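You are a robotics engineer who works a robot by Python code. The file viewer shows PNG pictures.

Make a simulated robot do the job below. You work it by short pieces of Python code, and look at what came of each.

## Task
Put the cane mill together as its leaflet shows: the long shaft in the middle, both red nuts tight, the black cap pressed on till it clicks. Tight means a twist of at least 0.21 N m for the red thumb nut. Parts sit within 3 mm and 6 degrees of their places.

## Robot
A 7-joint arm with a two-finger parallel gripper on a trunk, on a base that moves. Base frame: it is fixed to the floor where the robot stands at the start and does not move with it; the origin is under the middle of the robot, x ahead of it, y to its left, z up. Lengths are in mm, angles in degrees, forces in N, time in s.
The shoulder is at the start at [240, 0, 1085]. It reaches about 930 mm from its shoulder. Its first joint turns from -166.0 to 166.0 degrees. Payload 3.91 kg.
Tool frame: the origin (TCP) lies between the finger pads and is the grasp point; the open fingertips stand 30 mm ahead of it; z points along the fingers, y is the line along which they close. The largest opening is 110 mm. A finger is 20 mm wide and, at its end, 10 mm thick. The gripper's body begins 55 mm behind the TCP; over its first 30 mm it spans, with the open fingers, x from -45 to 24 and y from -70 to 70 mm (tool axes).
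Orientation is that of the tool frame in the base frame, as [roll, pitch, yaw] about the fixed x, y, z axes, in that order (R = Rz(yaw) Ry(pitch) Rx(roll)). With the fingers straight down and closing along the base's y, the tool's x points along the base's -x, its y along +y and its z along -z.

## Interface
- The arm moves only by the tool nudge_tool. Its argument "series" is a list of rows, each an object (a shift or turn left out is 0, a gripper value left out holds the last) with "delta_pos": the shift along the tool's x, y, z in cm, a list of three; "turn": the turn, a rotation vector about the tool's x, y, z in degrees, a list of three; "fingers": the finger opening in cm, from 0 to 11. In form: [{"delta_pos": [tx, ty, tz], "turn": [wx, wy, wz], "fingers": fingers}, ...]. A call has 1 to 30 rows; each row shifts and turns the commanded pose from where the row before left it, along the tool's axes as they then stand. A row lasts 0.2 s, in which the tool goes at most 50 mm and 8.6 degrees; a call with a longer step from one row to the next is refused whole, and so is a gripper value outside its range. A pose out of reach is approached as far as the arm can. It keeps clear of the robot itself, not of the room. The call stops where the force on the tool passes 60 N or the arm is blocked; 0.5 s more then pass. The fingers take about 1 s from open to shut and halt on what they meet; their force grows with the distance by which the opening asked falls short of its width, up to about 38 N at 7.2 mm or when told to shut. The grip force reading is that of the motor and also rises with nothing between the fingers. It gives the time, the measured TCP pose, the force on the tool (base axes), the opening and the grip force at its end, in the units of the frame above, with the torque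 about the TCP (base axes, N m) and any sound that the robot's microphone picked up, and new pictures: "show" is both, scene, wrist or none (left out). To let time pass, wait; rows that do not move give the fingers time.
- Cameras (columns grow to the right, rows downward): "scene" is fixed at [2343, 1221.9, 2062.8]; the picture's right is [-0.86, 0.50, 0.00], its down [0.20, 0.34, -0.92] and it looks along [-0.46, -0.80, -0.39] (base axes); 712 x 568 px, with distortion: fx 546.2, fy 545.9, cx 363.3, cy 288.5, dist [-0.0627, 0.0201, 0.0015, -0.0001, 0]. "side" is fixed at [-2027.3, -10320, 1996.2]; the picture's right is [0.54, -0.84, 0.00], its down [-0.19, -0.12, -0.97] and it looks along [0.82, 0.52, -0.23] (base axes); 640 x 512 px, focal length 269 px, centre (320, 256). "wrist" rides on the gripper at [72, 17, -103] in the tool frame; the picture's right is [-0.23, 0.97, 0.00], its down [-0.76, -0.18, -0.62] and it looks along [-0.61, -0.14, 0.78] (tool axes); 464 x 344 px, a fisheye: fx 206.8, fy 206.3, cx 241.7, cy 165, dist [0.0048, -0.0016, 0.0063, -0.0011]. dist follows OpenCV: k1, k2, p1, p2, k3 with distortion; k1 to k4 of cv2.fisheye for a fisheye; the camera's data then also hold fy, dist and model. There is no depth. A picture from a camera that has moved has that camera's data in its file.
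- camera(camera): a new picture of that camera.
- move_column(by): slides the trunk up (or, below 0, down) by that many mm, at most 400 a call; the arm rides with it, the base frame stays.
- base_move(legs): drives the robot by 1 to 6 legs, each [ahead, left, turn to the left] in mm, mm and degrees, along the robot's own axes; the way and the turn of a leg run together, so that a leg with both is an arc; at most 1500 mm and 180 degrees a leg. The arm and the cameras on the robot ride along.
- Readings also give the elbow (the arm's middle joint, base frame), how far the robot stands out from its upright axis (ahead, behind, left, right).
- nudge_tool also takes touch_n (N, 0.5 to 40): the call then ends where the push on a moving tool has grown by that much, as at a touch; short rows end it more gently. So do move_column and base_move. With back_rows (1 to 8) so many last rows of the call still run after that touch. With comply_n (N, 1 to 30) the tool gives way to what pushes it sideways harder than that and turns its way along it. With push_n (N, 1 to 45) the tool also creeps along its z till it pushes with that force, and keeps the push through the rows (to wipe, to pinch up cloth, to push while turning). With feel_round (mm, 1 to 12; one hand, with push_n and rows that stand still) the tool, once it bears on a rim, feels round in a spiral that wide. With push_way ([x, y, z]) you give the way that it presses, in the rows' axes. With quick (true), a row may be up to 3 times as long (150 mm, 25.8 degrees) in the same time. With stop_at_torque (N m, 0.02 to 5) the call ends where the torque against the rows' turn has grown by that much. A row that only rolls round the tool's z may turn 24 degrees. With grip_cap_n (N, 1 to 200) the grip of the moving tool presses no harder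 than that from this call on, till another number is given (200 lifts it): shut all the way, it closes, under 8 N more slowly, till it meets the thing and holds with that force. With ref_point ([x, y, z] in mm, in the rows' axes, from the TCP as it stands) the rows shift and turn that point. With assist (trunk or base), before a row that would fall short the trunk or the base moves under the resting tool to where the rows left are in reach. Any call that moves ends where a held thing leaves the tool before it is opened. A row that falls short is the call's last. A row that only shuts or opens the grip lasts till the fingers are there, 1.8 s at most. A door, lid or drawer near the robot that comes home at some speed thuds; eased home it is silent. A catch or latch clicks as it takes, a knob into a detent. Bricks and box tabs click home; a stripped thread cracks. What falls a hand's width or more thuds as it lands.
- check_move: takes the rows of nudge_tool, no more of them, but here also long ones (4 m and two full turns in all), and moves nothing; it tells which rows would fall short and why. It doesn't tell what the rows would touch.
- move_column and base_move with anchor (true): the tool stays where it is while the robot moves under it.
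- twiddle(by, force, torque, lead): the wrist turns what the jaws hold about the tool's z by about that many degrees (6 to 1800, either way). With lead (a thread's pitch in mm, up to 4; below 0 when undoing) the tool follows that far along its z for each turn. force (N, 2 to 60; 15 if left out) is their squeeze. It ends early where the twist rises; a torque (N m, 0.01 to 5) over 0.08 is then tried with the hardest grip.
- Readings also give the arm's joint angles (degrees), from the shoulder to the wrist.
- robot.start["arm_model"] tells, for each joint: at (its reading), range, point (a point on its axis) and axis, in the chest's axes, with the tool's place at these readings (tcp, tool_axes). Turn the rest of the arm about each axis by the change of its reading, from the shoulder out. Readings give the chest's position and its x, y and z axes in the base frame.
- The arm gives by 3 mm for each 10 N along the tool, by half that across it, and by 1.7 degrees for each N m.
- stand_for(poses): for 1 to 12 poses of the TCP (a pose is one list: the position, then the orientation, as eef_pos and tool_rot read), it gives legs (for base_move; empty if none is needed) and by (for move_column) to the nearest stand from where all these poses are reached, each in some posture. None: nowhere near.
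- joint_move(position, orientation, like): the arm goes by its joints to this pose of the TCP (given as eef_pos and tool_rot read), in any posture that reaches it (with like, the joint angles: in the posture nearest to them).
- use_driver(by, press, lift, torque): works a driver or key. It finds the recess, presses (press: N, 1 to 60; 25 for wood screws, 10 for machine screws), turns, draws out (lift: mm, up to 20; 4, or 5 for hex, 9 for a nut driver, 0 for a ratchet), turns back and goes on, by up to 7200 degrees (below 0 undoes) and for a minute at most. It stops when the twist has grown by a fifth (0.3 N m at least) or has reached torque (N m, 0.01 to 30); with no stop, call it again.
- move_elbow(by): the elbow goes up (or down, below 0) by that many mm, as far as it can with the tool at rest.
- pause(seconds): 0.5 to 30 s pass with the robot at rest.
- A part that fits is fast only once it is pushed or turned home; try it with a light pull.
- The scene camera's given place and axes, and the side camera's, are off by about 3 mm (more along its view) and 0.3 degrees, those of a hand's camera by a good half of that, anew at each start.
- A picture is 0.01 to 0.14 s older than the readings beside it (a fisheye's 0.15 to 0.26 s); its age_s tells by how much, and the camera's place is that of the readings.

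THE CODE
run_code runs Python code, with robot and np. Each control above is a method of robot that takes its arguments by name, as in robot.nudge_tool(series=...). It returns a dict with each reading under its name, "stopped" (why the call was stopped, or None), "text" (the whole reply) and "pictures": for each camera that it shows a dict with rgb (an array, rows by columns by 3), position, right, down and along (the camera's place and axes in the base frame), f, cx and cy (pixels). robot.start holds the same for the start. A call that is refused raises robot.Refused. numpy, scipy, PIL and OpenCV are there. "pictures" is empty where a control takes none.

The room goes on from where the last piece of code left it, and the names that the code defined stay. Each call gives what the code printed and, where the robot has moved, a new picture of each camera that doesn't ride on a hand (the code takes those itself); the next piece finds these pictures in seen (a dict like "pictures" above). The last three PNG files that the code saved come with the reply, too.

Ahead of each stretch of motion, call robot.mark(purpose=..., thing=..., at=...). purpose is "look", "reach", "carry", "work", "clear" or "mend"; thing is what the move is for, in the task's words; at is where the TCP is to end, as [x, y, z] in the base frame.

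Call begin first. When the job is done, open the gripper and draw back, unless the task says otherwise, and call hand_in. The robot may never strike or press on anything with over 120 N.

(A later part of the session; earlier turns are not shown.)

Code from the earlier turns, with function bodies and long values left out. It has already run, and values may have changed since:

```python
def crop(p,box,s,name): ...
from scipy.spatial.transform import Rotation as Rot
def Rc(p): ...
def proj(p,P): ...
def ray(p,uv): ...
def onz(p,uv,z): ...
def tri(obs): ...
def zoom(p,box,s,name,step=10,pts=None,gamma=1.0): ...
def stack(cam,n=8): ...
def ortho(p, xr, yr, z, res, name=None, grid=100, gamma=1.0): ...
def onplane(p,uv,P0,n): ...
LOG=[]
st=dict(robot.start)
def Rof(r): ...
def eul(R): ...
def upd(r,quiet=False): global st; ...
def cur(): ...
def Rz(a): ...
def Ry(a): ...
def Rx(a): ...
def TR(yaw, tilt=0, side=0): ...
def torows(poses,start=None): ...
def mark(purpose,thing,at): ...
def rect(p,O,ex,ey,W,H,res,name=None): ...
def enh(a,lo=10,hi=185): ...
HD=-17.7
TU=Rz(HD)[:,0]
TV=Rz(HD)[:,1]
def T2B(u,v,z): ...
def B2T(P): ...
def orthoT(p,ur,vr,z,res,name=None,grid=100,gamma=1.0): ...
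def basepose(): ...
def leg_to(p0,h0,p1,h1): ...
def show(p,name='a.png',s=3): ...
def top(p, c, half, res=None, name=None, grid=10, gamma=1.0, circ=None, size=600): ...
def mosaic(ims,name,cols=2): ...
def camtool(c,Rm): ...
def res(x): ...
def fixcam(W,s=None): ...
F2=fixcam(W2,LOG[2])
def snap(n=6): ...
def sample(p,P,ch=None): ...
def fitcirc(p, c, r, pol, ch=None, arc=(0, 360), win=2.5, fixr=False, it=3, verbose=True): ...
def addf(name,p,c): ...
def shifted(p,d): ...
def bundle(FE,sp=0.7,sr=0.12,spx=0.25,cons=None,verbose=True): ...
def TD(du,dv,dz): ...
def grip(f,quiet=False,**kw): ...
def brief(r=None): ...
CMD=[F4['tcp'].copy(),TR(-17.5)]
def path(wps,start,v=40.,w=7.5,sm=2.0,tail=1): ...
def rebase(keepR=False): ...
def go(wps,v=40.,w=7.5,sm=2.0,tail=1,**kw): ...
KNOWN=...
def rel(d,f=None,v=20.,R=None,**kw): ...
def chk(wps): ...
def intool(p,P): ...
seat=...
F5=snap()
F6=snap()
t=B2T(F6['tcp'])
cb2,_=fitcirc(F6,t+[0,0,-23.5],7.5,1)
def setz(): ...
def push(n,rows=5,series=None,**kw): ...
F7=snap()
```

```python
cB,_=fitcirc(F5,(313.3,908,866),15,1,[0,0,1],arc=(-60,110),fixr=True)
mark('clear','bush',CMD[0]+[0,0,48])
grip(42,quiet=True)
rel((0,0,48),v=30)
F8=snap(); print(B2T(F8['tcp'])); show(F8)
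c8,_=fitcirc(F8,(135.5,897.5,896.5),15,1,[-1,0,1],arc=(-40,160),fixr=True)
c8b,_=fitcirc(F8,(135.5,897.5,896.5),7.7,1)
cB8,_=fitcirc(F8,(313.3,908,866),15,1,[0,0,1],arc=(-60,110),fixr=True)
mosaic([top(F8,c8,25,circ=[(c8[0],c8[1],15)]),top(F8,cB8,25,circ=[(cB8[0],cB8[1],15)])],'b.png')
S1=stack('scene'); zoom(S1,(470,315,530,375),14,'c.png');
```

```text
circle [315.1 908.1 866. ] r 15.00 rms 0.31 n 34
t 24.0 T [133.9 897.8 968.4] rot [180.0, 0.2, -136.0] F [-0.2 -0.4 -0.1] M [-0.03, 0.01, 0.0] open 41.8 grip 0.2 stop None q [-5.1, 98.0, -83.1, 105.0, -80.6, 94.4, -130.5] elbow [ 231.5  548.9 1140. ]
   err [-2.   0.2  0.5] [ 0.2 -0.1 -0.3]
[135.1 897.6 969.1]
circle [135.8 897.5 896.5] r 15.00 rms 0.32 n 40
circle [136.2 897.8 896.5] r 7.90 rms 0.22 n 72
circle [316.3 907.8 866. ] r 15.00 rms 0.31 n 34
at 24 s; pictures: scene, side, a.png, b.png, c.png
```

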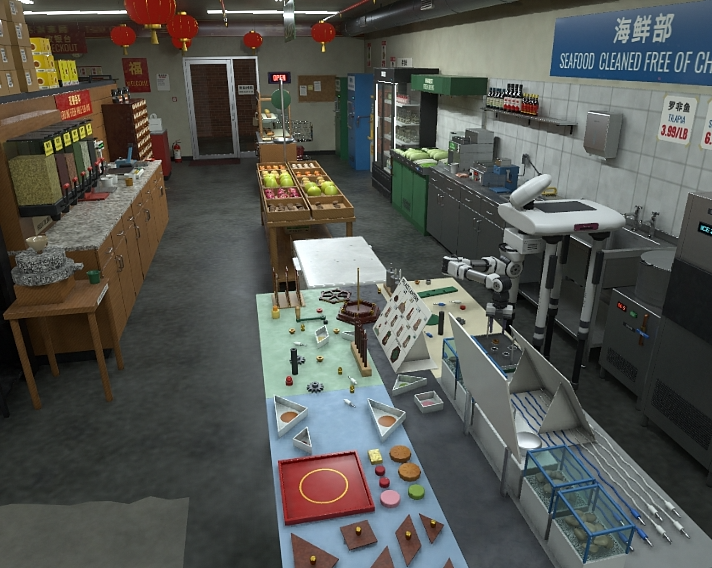

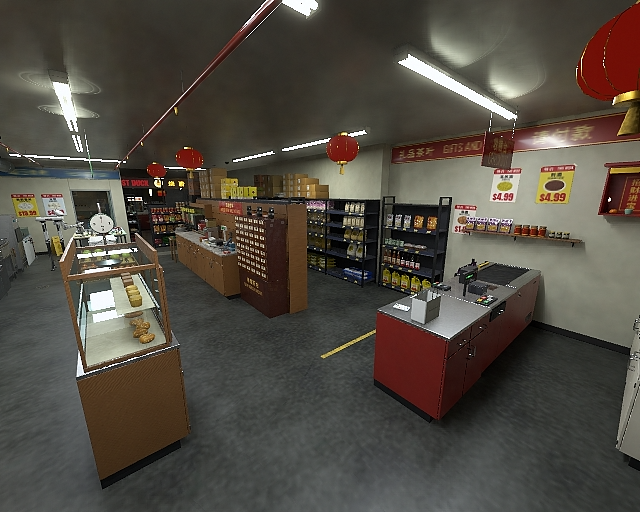

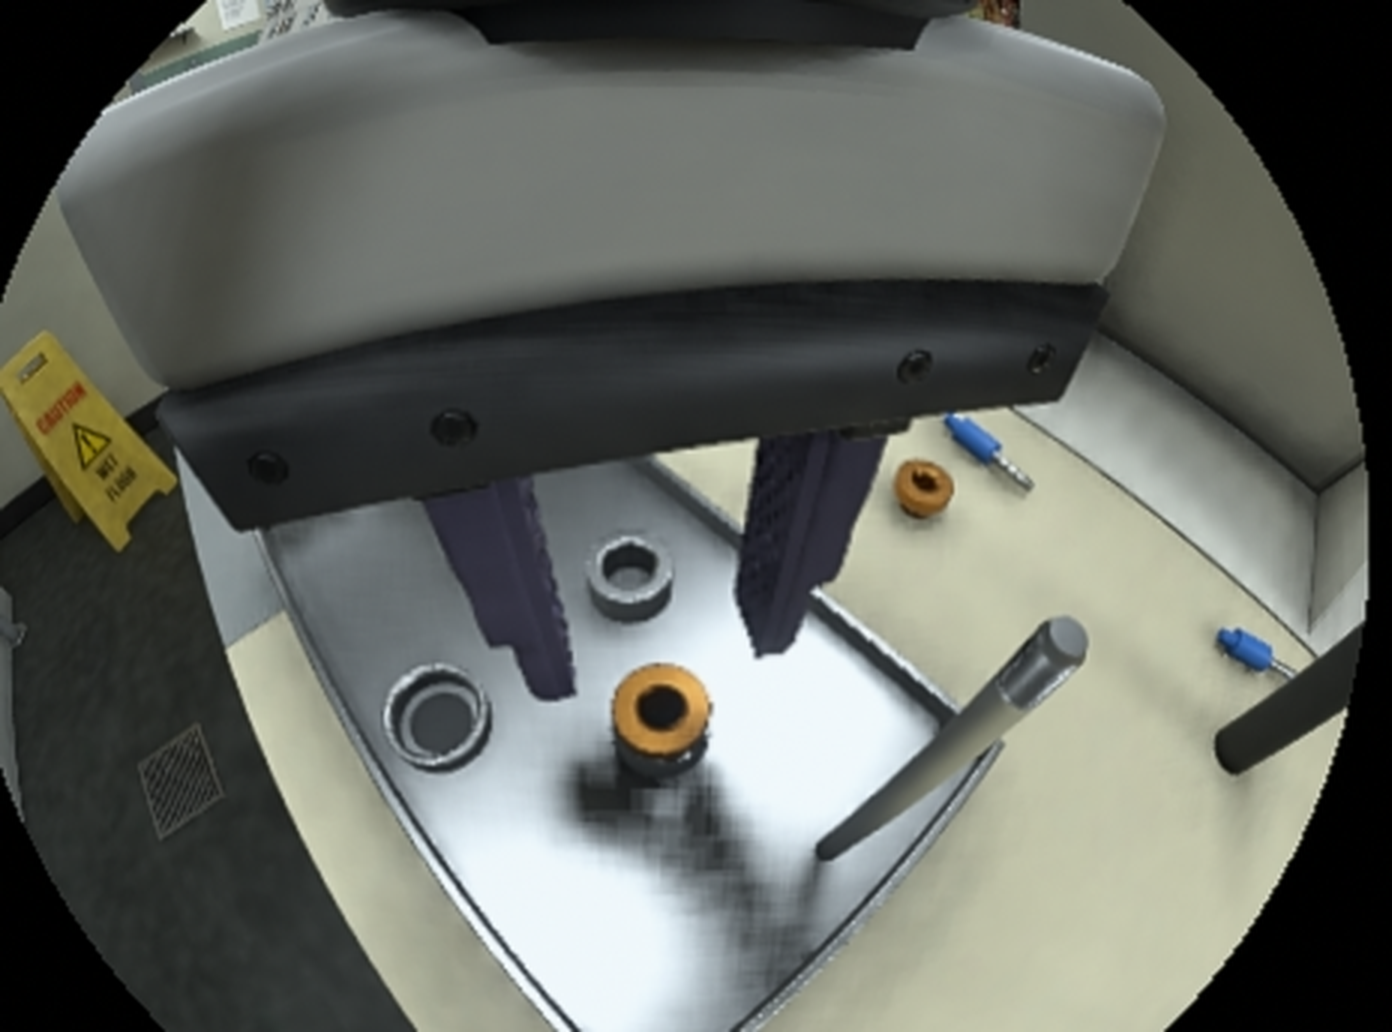

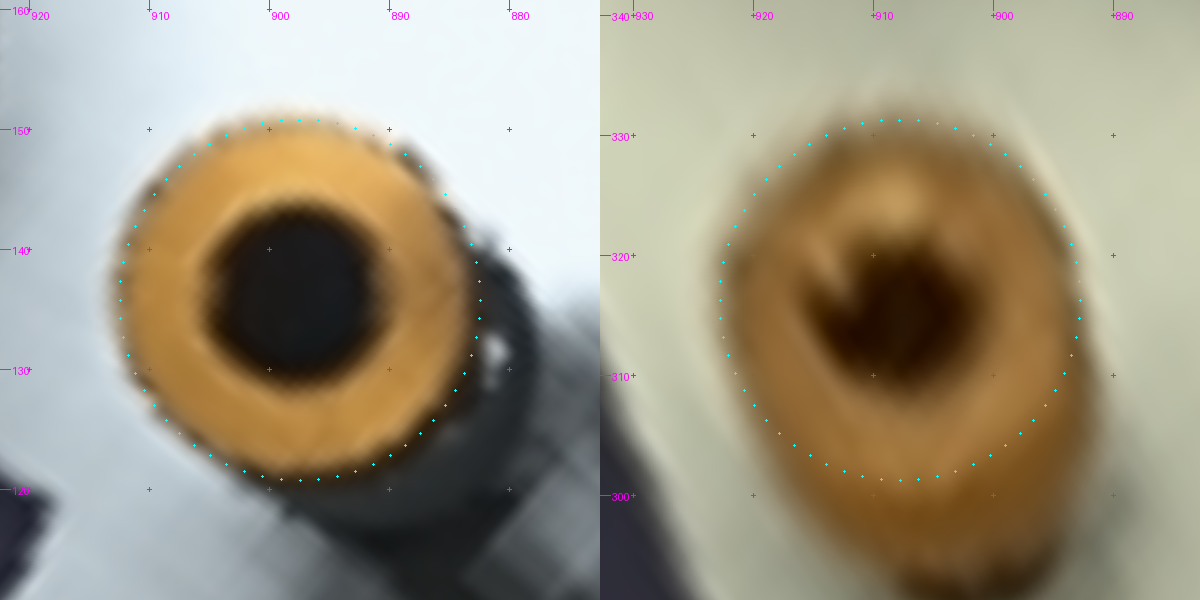

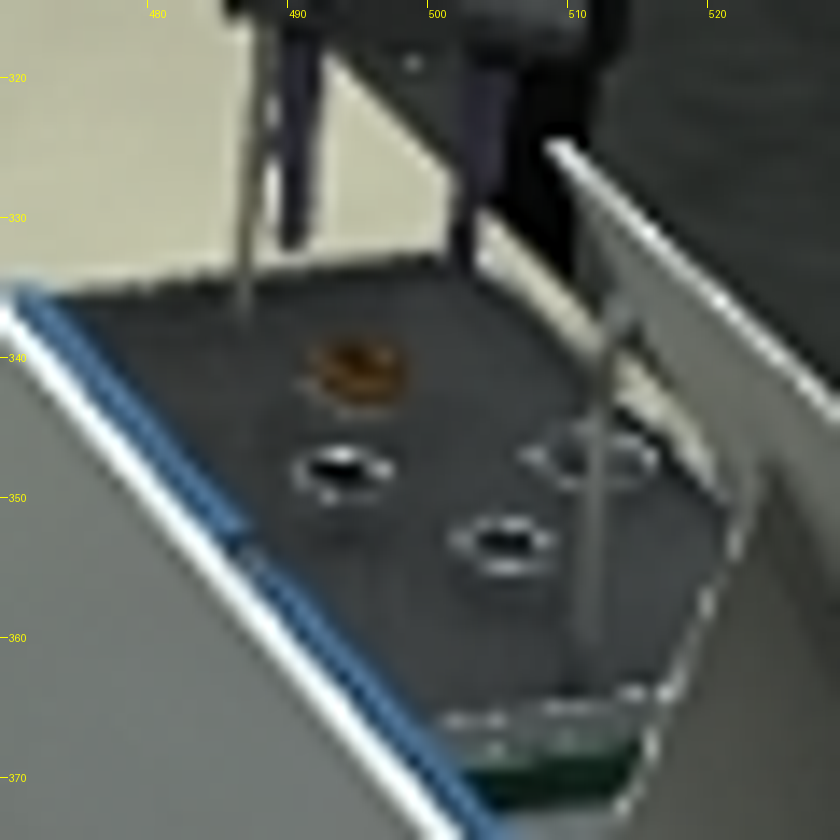

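```python
b=np.array([315.2,908,866])
mark('reach','bush',T2B(b[0],b[1],889.5))
go([(T2B(270,905,968),None,48),(T2B(b[0],b[1],935),None),(T2B(b[0],b[1],889.5),None,None,15)])
G=snap(); cg,_=fitcirc(G,b,15.2,1,[0,0,1],arc=(-30,150),fixr=True); print(intool(G,T2B(*cg)))
show(G)
```

```text
t 26.6 T [312.3 906.9 889.2] rot [180.0, 0.2, -136.0] F [-0.2  0.7 -1.2] M [-0.01, 0.0, 0.0] open 48.1 grip 0.0 stop None q [-5.5, 91.5, -90.5, 77.4, -88.6, 89.7, -158.6] elbow [ 235.7  552.  1092.2]
   err [-2.9 -1.1 -0.3] [ 0.2 -0.1 -0.3]
circle [313.9 907.4 866. ] r 15.20 rms 0.14 n 36
[-0.8 -0.3 23.7]
at 27 s; pictures: scene, side, a.png
```

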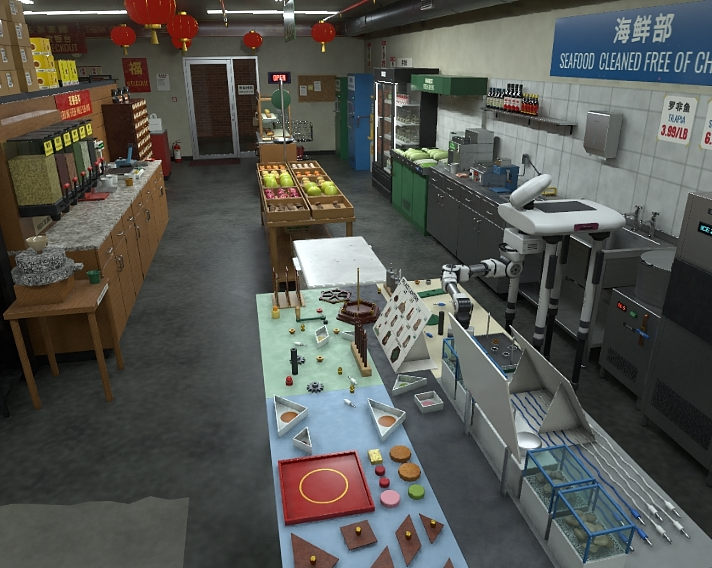

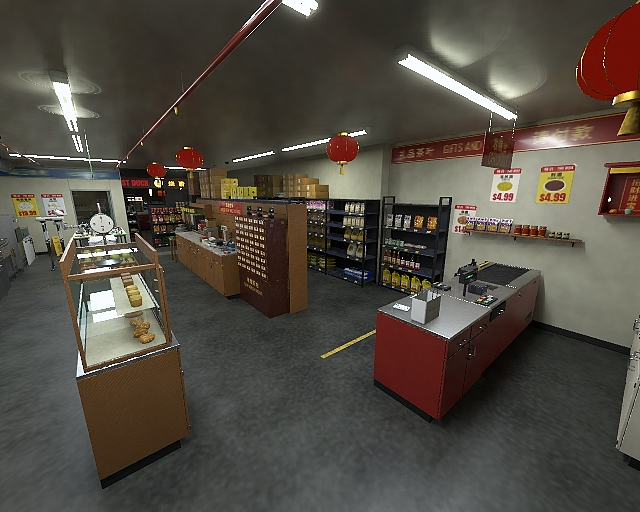

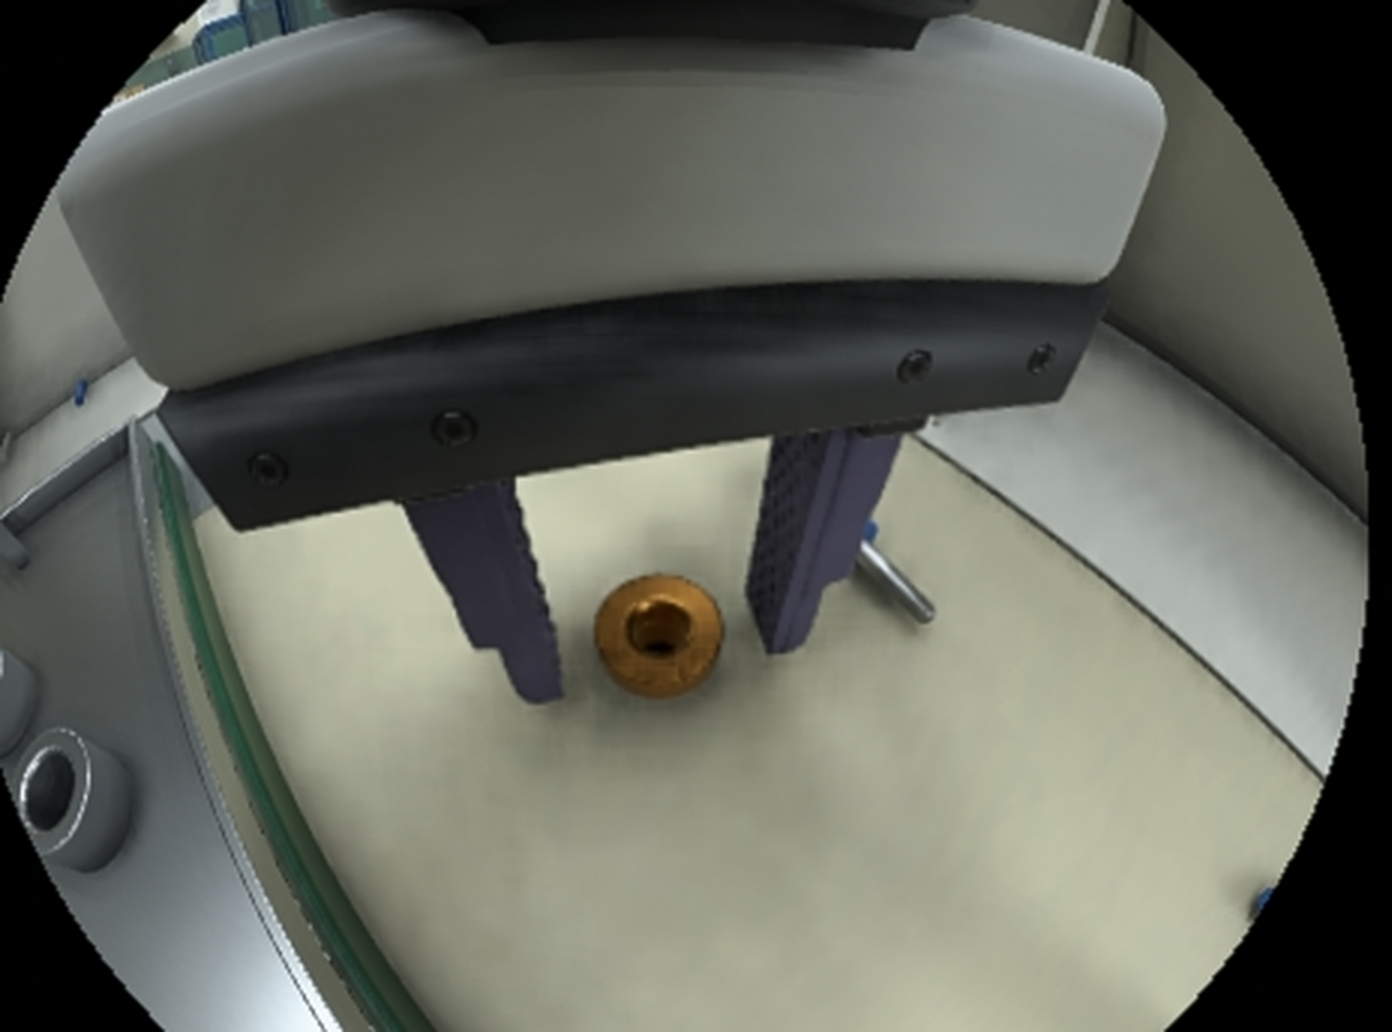

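```python
grip(20,quiet=True)
seat['M']=np.array([165.3,950.1,888.4])
mark('carry','bush',T2B(165.3,950.1,920))
go([(T2B(313,908,935),None),(T2B(260,925,970),None),(T2B(166,950.1,970),None),(T2B(166,950.1,958),None,None,10)])
def aimbush(P,s,a0):
    t=B2T(P['tcp'])
    cb,_=fitcirc(P,t+[0,0,-23.6],15.0,1,[-1,0,1],arc=(a0-70,a0+70),fixr=True)
    cb2,_=fitcirc(P,t+[0,0,-23.6],7.7,1)
    cs,_=fitcirc(P,s,15,-1,arc=(a0+100,a0+250),win=2,fixr=True)
    c=(cb+cb2)/2
    mosaic([top(P,c,25,circ=[(c[0],c[1],15),(c[0],c[1],7.7)]),top(P,s,25,circ=[(cs[0],cs[1],10.4),(cs[0],cs[1],15.)])],'b.png')
    print('shift',np.round(cs-c,2)); return cs-c
G=snap(); show(G); d=aimbush(G,seat['M'],55)
```

```text
t 29.8 T [164.5 949.1 956.6] rot [180.0, 0.1, -136.0] F [-1.2 -0.2 -0.5] M [-0.02, 0.01, 0.0] open 28.4 grip 32.2 stop None q [-12.0, 96.8, -85.4, 92.0, -83.1, 94.3, -136.8] elbow [ 218.5  592.5 1128. ]
   err [-1.5 -1.  -1.4] [ 0.1 -0.  -0.3]
circle [165.1 948.7 933. ] r 15.00 rms 0.13 n 28
circle [165.1 948.3 933. ] r 7.94 rms 0.36 n 56
circle [165.4 949.4 888.4] r 15.00 rms 0.23 n 29
shift [  0.3   0.8 -44.6]
at 30 s; pictures: scene, side, a.png, b.png
```

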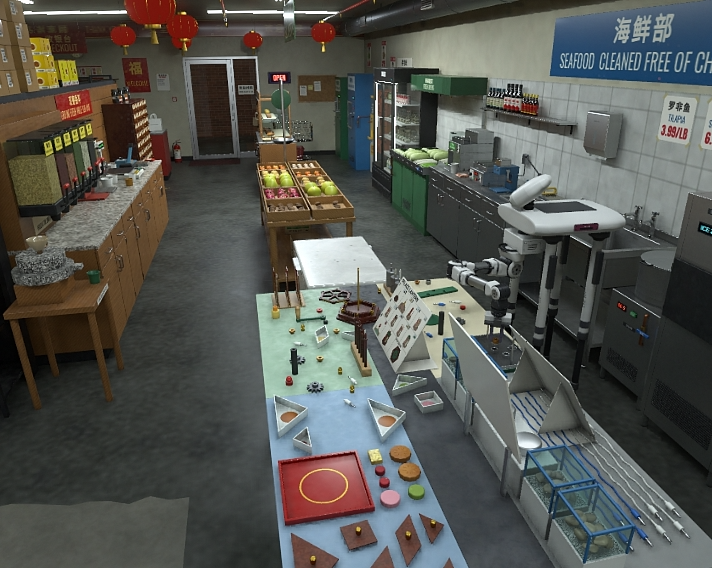

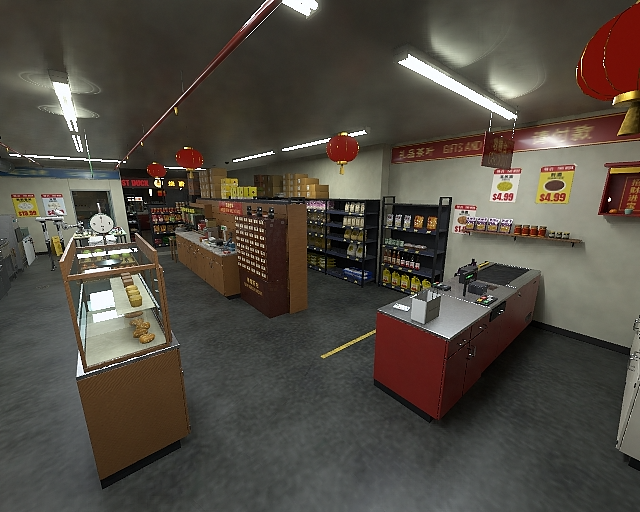

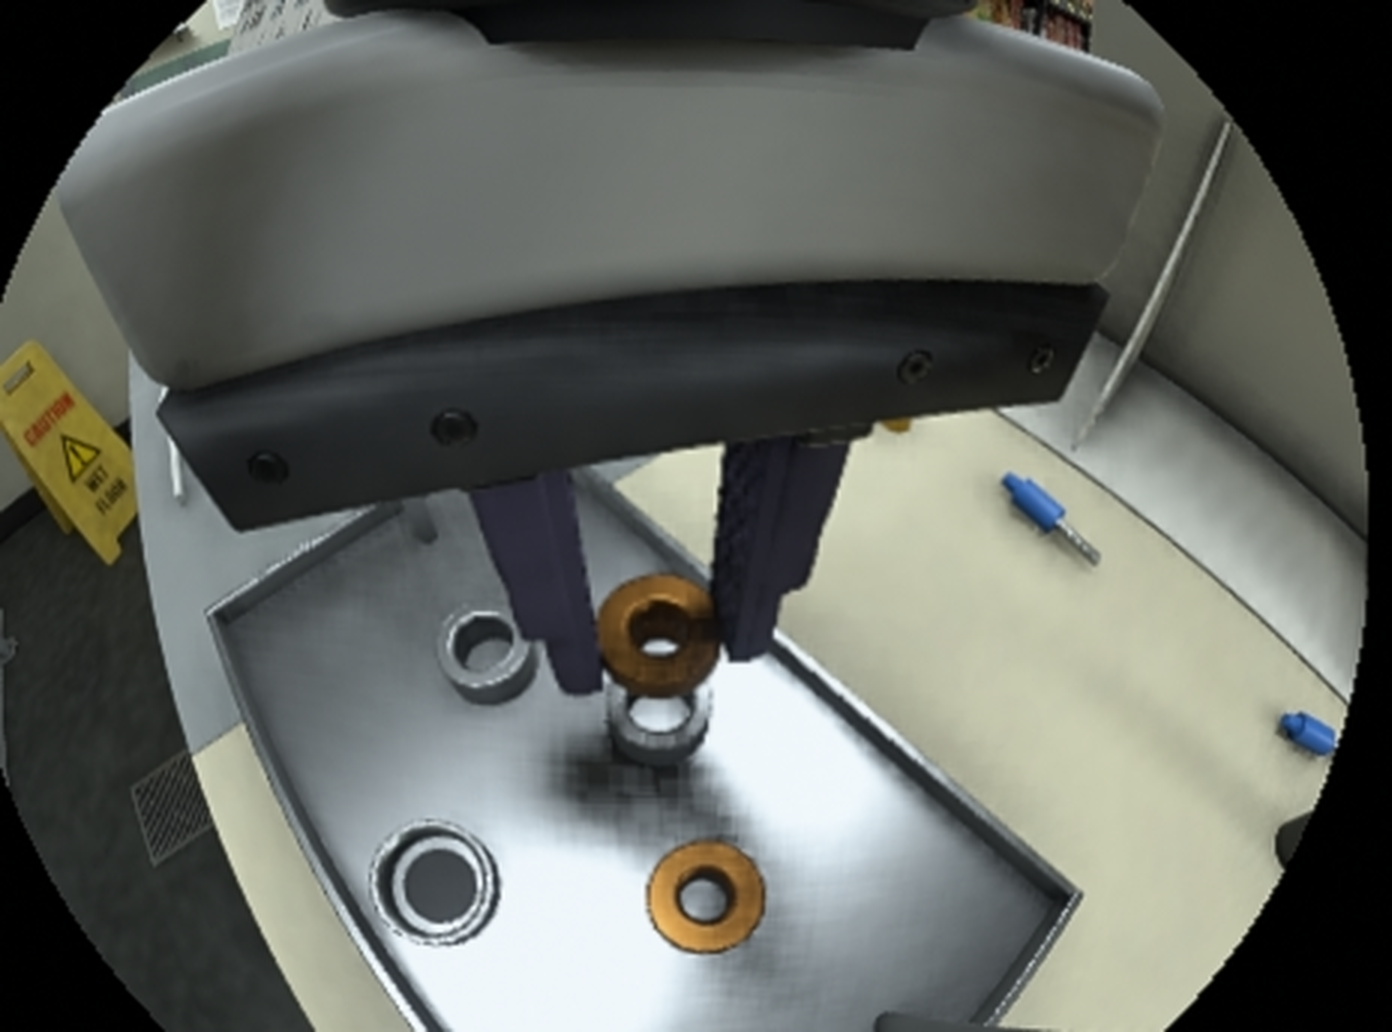

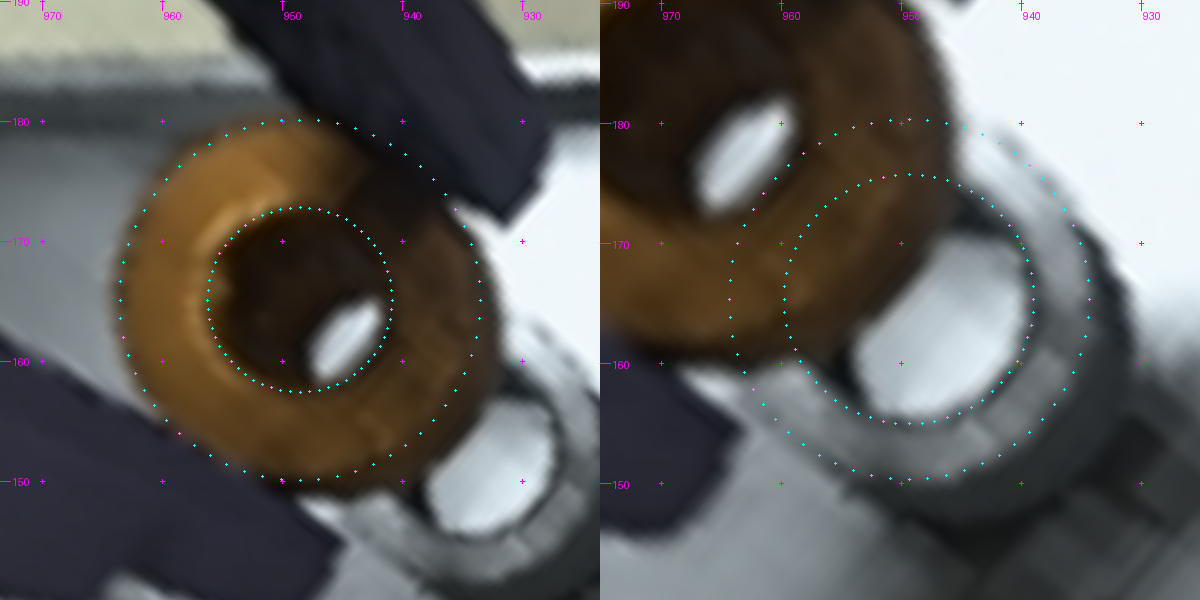

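```python
rel((d[0]+0.5,d[1]+0.3,-22),v=14,tail=0)
rel((0,0,-19),v=4,sm=0,tail=1,touch_n=12); setz()
G=snap(); print(B2T(G['tcp'])); show(G)
```

```text
t 30.8 T [166.  951.2 934.6] rot [-179.9, 0.2, -136.0] F [-0.7 -0.4 -0.7] M [0.0, 0.0, 0.01] open 28.4 grip 32.0 stop None q [-12.2, 95.3, -87.0, 91.9, -84.7, 92.7, -137.1] elbow [ 224.4  597.  1118.8]
   err [-0.8 -0.1 -1.4] [ 0.1 -0.2 -0.3]
t 32.2 T [164.9 950.4 919.8] rot [-179.9, 0.4, -136.0] F [-1.3  1.1  8.7] M [-0.03, -0.04, -0.04] open 28.4 grip 32.3 stop None q [-12.0, 94.2, -88.2, 92.5, -85.9, 91.4, -136.8] elbow [ 224.8  590.2 1108.9]
   err [-1.8 -0.8  2.8] [ 0.3 -0.3 -0.3]
[165.5 949.8 920.1]
at 32 s; pictures: scene, side, a.png
```

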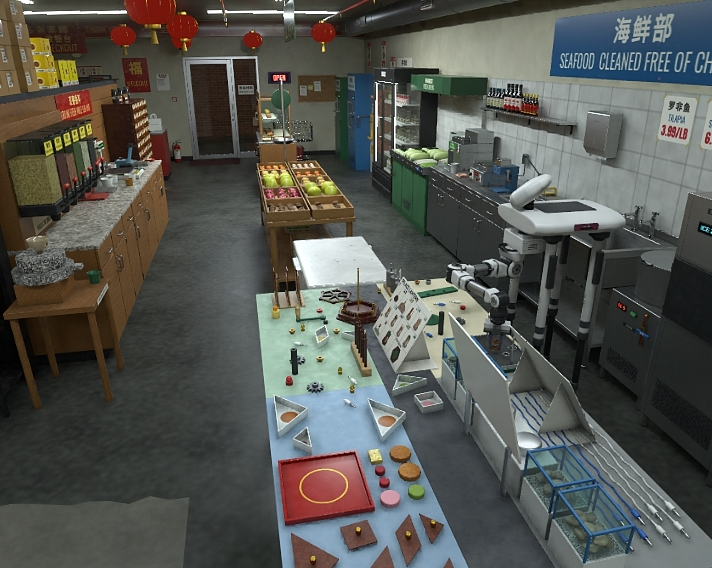

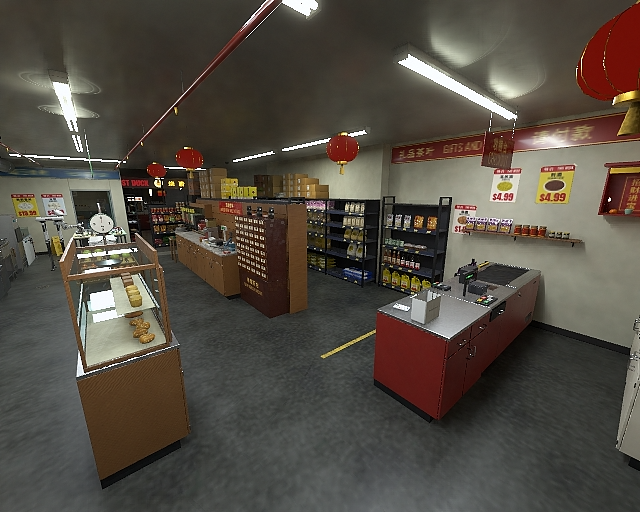

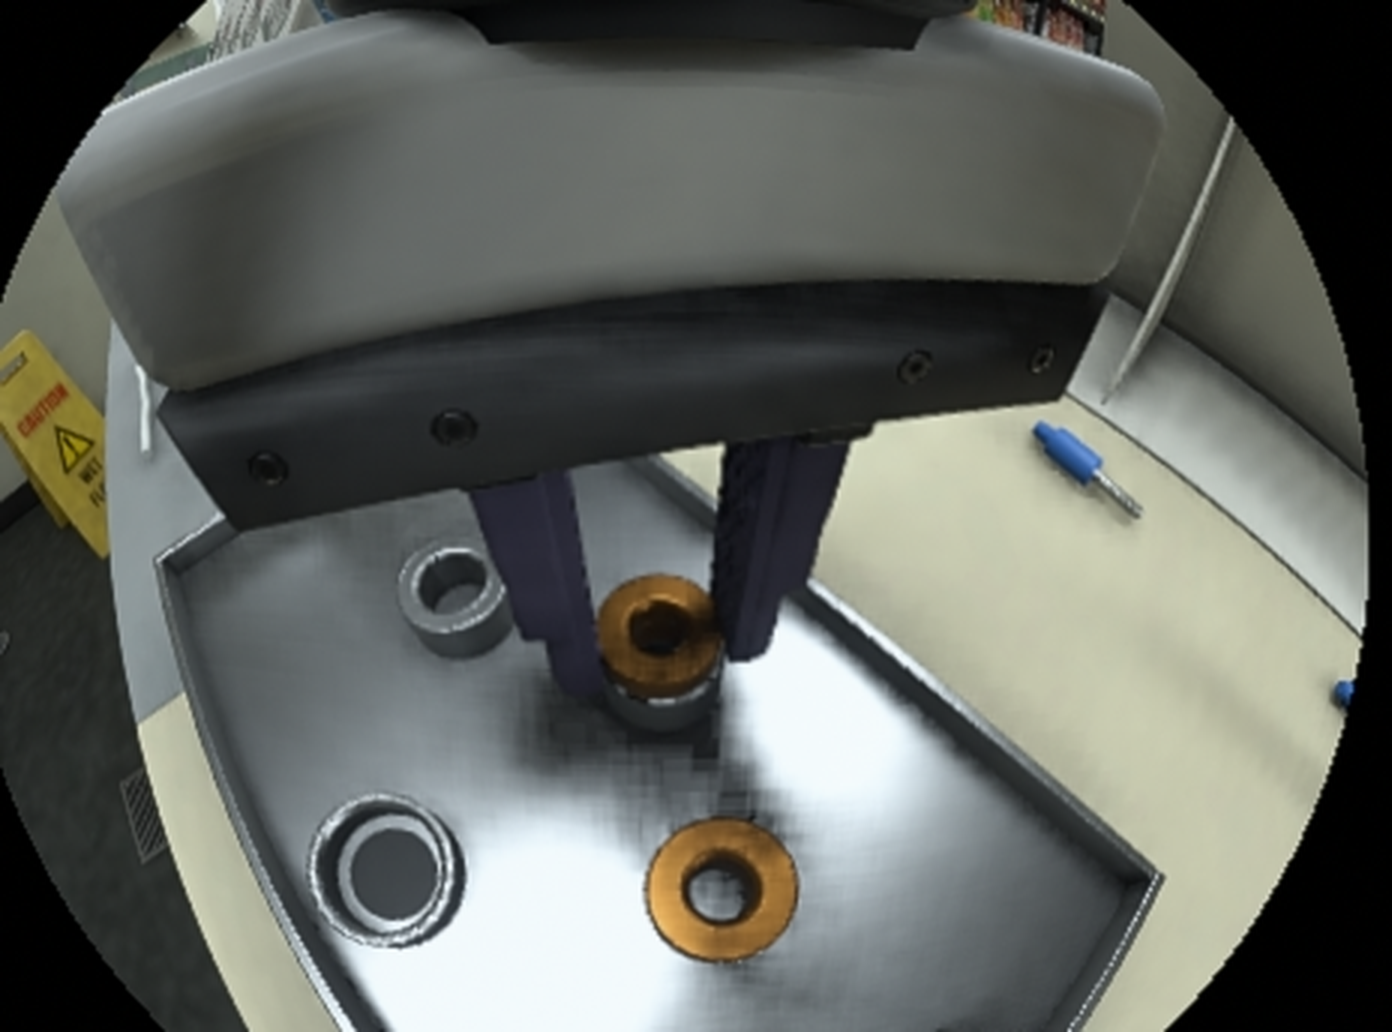

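```python
CMD[0][2]=917.
mosaic([top(F2,(238,60,866),50),top(F2,(177,73,872),50)],'b.png')
mark('clear','bush',T2B(166,950,1000))
grip(42,quiet=True)
RC_=TR(HD-25)
wp=[(T2B(166.8,951,985),None),(T2B(170,930,1070),None),(T2B(200,740,1070),TR(HD+40)),(T2B(238,150,1000),RC_,50),(T2B(238,62,945),RC_,None,30)]
chk(wp)
mark('reach','bush',T2B(238,62,889.5))
go(wp)
G=snap(); GC=G; show(G)
mosaic([top(G,(238,60,866),30),top(G,(177,73,872),30),top(F2,(238,60,866),30),top(F2,(177,73,872),30)],'b.png')
```

```text
every row is in reach
  >> mean force: [0.65, -0.27, 0.38]
t 40.1 T [232.9  60.2 943.8] rot [179.7, -0.1, 137.3] F [-0.2  0.3  0.1] M [-0.03, -0.01, -0.01] open 50.3 grip 0.0 stop None q [95.9, 93.9, -84.2, 90.9, -85.7, 95.8, -159.4] elbow [-118.4  122.5 1111.7]
   err [-5.1 -1.8 -1.2] [ 0.3 -0.  -0. ]
at 40 s; pictures: scene, side, a.png, b.png
```

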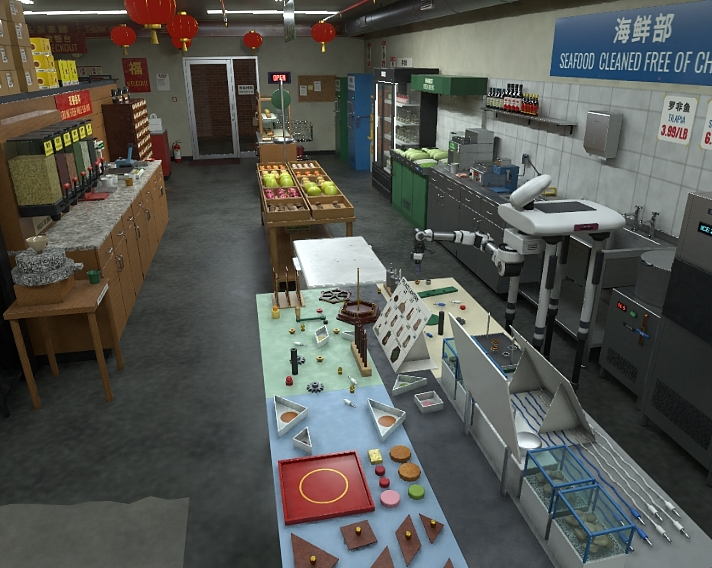

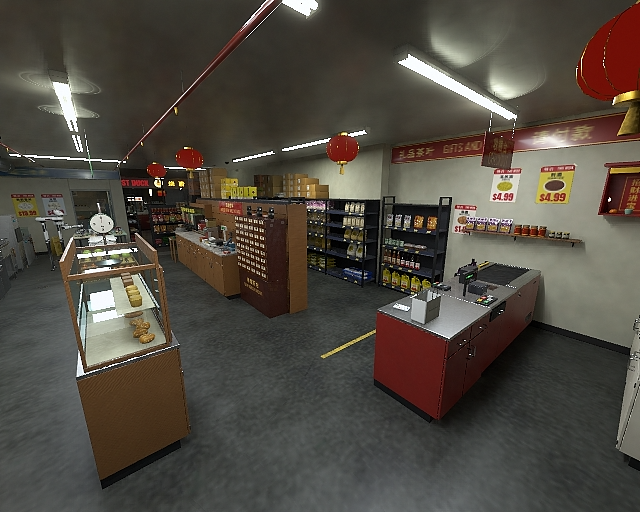

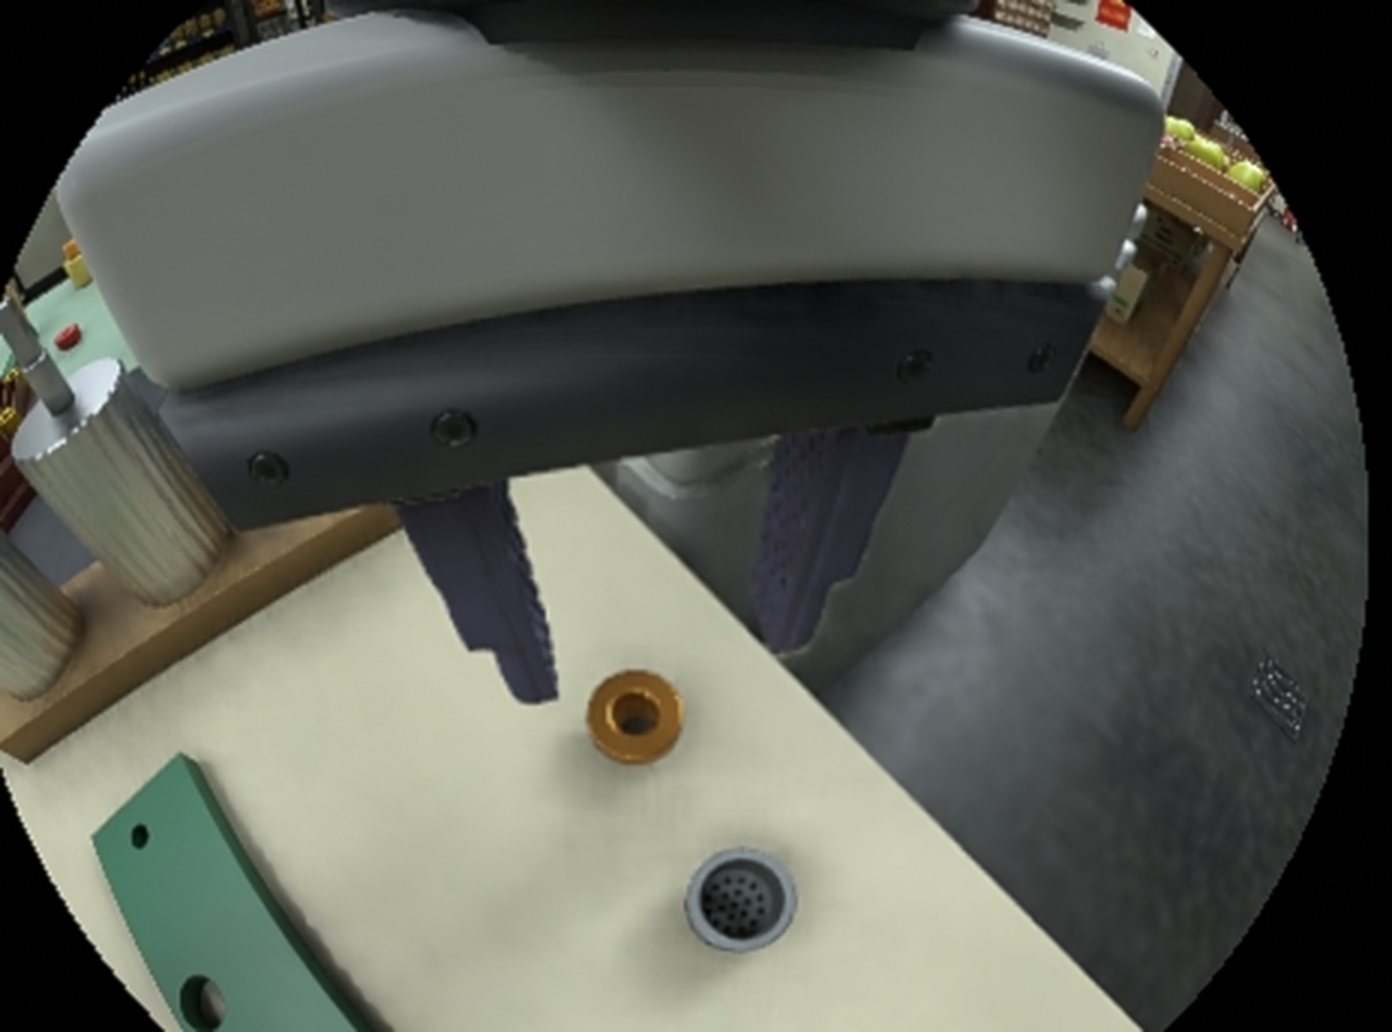

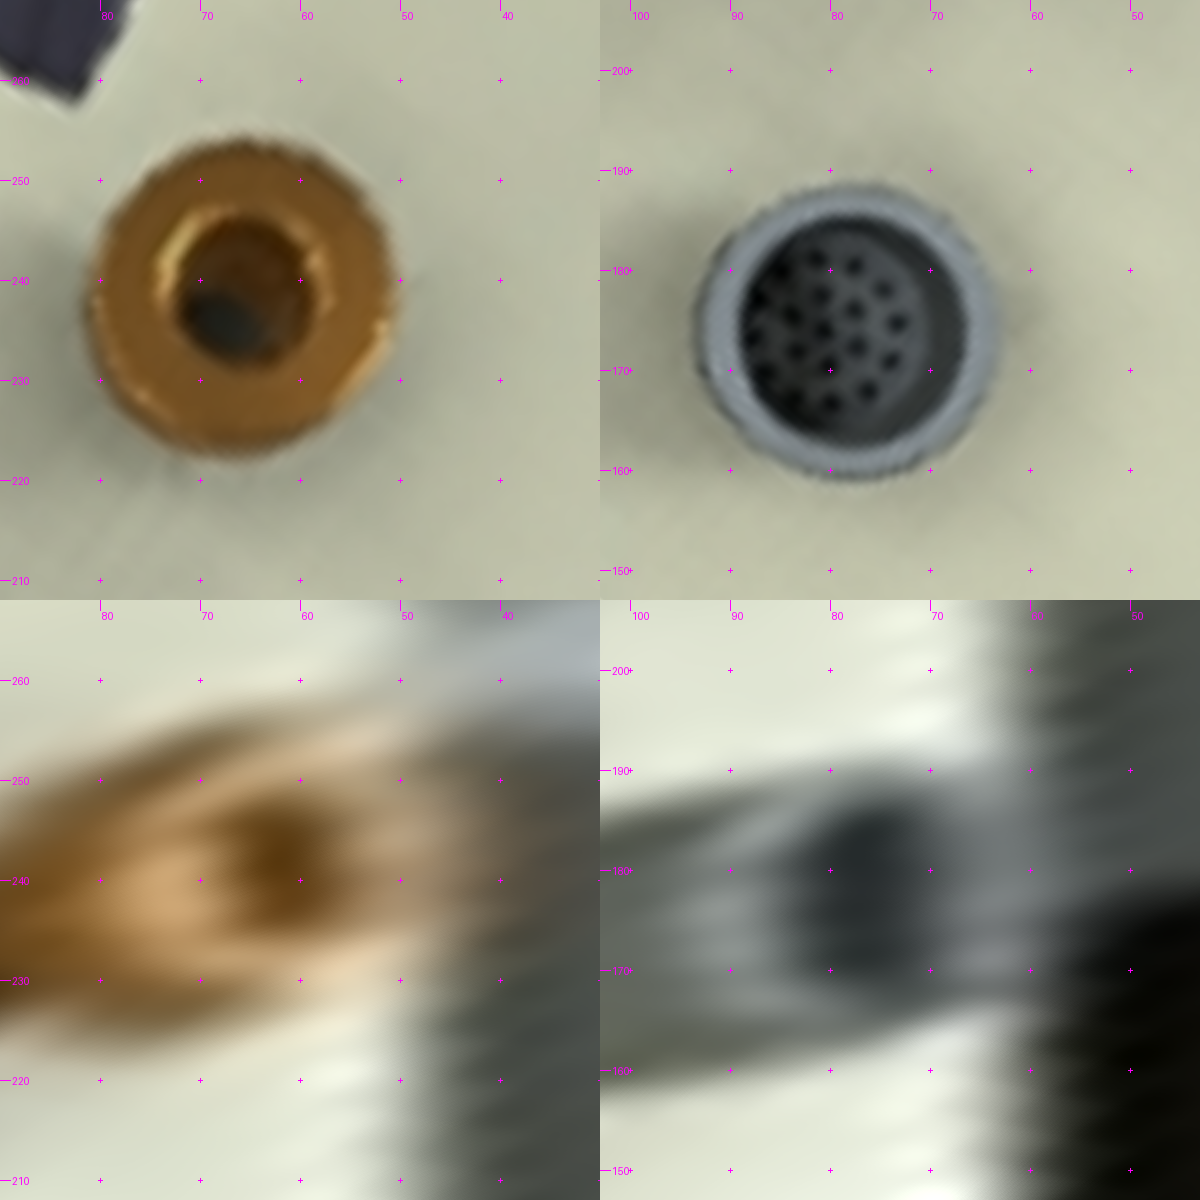

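```python
CMD[1]=Rot.from_rotvec(0.12*TU-0.05*TV+np.array([0,0,-0.22]),degrees=True).as_matrix()@CMD[1]; CMD[0]=GC['tcp'].copy()
cC,_=fitcirc(GC,(239,65.5,866),15.2,1,[0,0,1],arc=(-110,50),fixr=True)
cS,rS=fitcirc(GC,(174,78,872),11.5,1)
go([(T2B(cC[0],cC[1],915),RC_),(T2B(cC[0],cC[1],889.6),RC_,None,13)],v=20)
G=snap(); GC2=G; cg,_=fitcirc(G,cC,15.2,1,[0,0,1],arc=(-110,50),fixr=True); print(intool(G,T2B(*cg)))
cS2,rS2=fitcirc(G,cS,11.5,1)
show(G)
```

```text
circle [238.9  65.6 866. ] r 15.20 rms 0.31 n 32
circle [173.9  77.8 872. ] r 11.54 rms 0.12 n 72
t 41.7 T [241.3  66.  887.1] rot [179.7, -0.1, 137.3] F [ 0.9 -0.2 -0.4] M [0.01, 0.01, -0.03] open 50.3 grip 0.1 stop None q [95.3, 90.0, -88.6, 91.7, -89.8, 91.5, -158.3] elbow [-117.9  121.4 1085.8]
   err [ 2.4  0.3 -2.5] [ 0.3 -0.  -0. ]
circle [239.  66. 866.] r 15.20 rms 0.16 n 32
[ 1.6 -0.8 22. ]
circle [174.6  78.1 872. ] r 11.48 rms 0.10 n 72
at 42 s; pictures: scene, side, a.png
```

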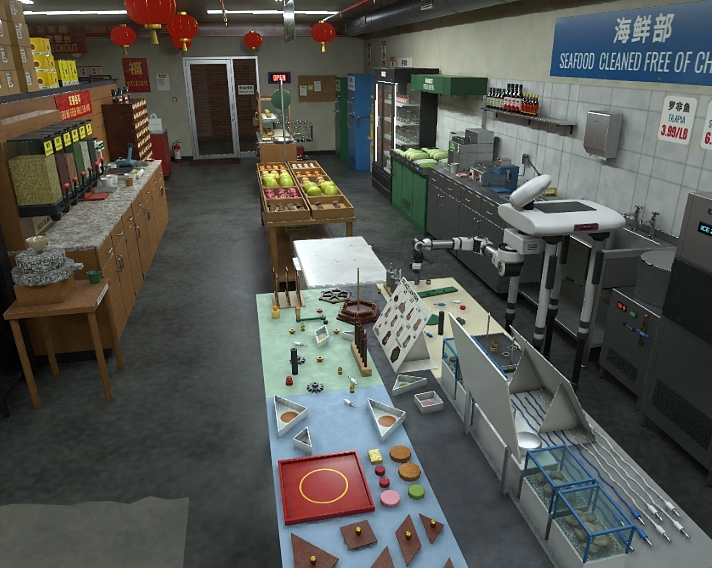

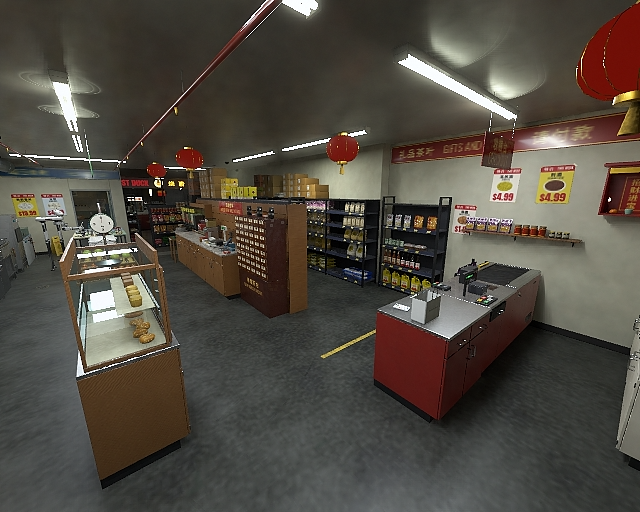

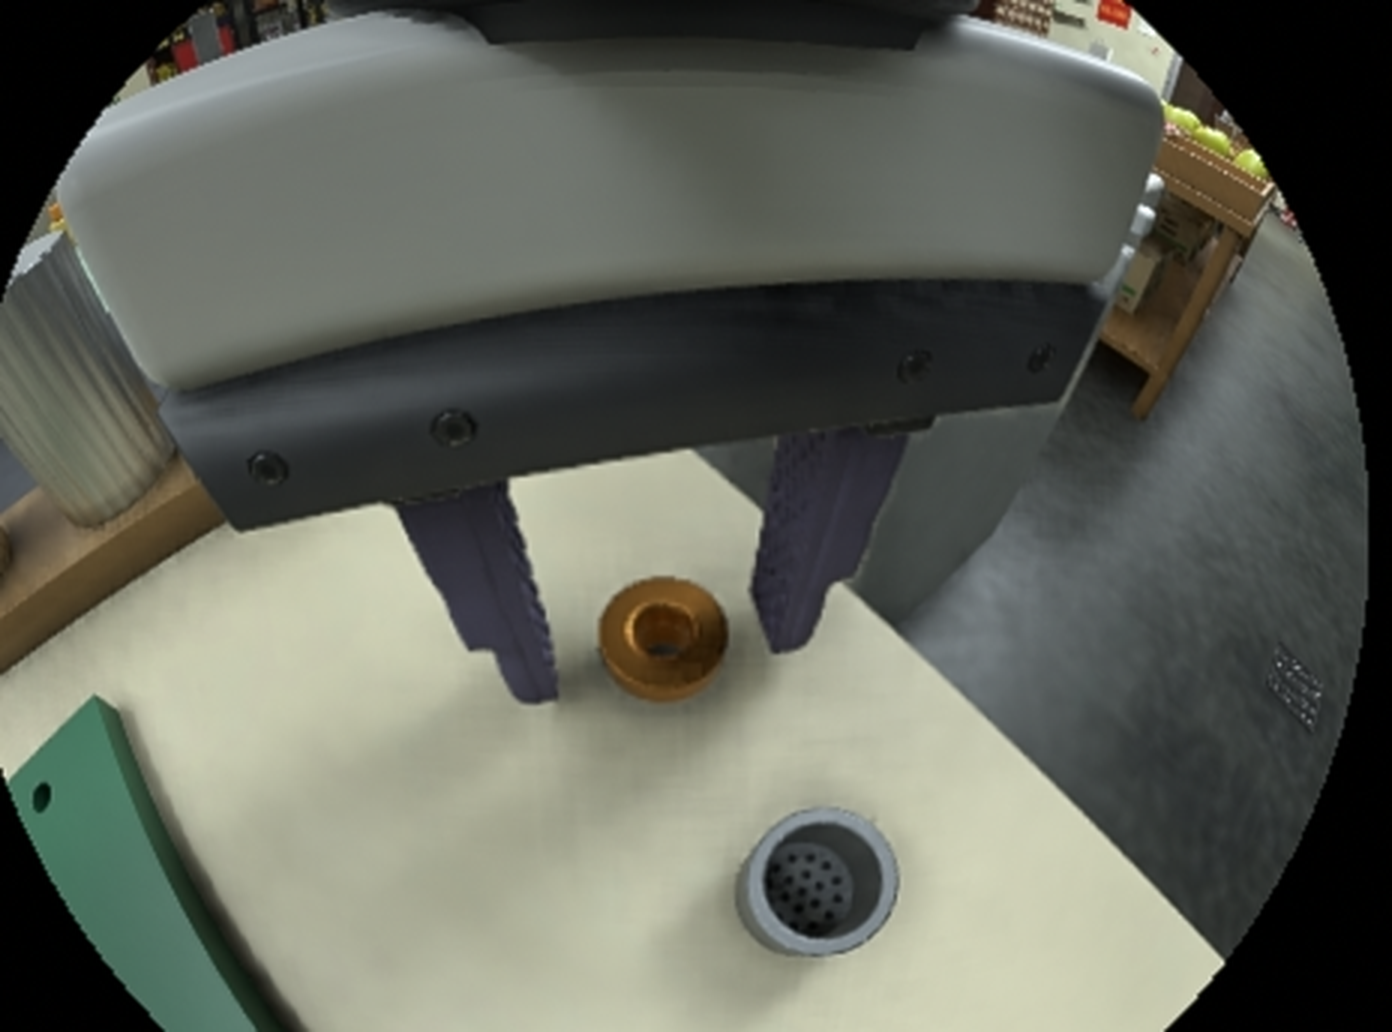

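```python
def gripmove(d,f,**kw):
    dv=TD(*d); rows=[{'delta_pos':list(CMD[1].T@dv/10),'fingers':f/10},{'fingers':f/10},{'fingers':f/10},{'fingers':f/10},{'fingers':f/10}]
    upd(robot.nudge_tool(series=rows,**kw),True); CMD[0]=CMD[0]+dv; brief()
gripmove((-1,0,1.6),20)
CMD[0]=CMD[0]+TD(1,0,-1.2)
RB2=TR(HD+70)
wp=[(T2B(238,66,940),None),(T2B(225,350,1040),TR(HD+10)),(T2B(190,740,1075),TR(HD+50)),(T2B(140,960,1075),RB2),(T2B(135.2,1001.6,1040),RB2),(T2B(135.2,1001.6,962),RB2,None,25)]
chk(wp)
mark('carry','bush',T2B(135,1001.5,920))
go(wp)
G=snap(); show(G); d=aimbush(G,seat['L'],60)
```

```text
t 43.1 T [240.   66.  888.2] rot [-179.8, -0.1, 137.3] F [ 0.5  1.  -0.2] M [0.03, 0.01, 0.02] open 26.7 grip 37.1 stop None q [95.4, 90.2, -88.7, 92.2, -90.0, 91.5, -158.0] elbow [-117.6  122.4 1082.5]
every row is in reach
t 50.2 T [ 135.  1002.9  960.1] rot [179.9, 0.0, -127.8] F [-0.1  0.5 -1. ] M [0.03, 0.04, 0.02] open 26.7 grip 36.7 stop None q [-21.5, 102.9, -92.2, 83.4, -76.8, 89.3, -145.2] elbow [ 194.7  645.4 1162.7]
   err [-0.2  1.3 -1.9] [ 0.   0.1 -0.1]
circle [ 135.2 1002.1  937.7] r 15.00 rms 0.13 n 27
circle [ 135.5 1001.4  937.7] r 8.16 rms 0.27 n 46
circle [ 135.6 1001.   888.4] r 15.00 rms 0.38 n 25
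shift [  0.2  -0.7 -49.3]
at 50 s; pictures: scene, side, a.png, b.png
```

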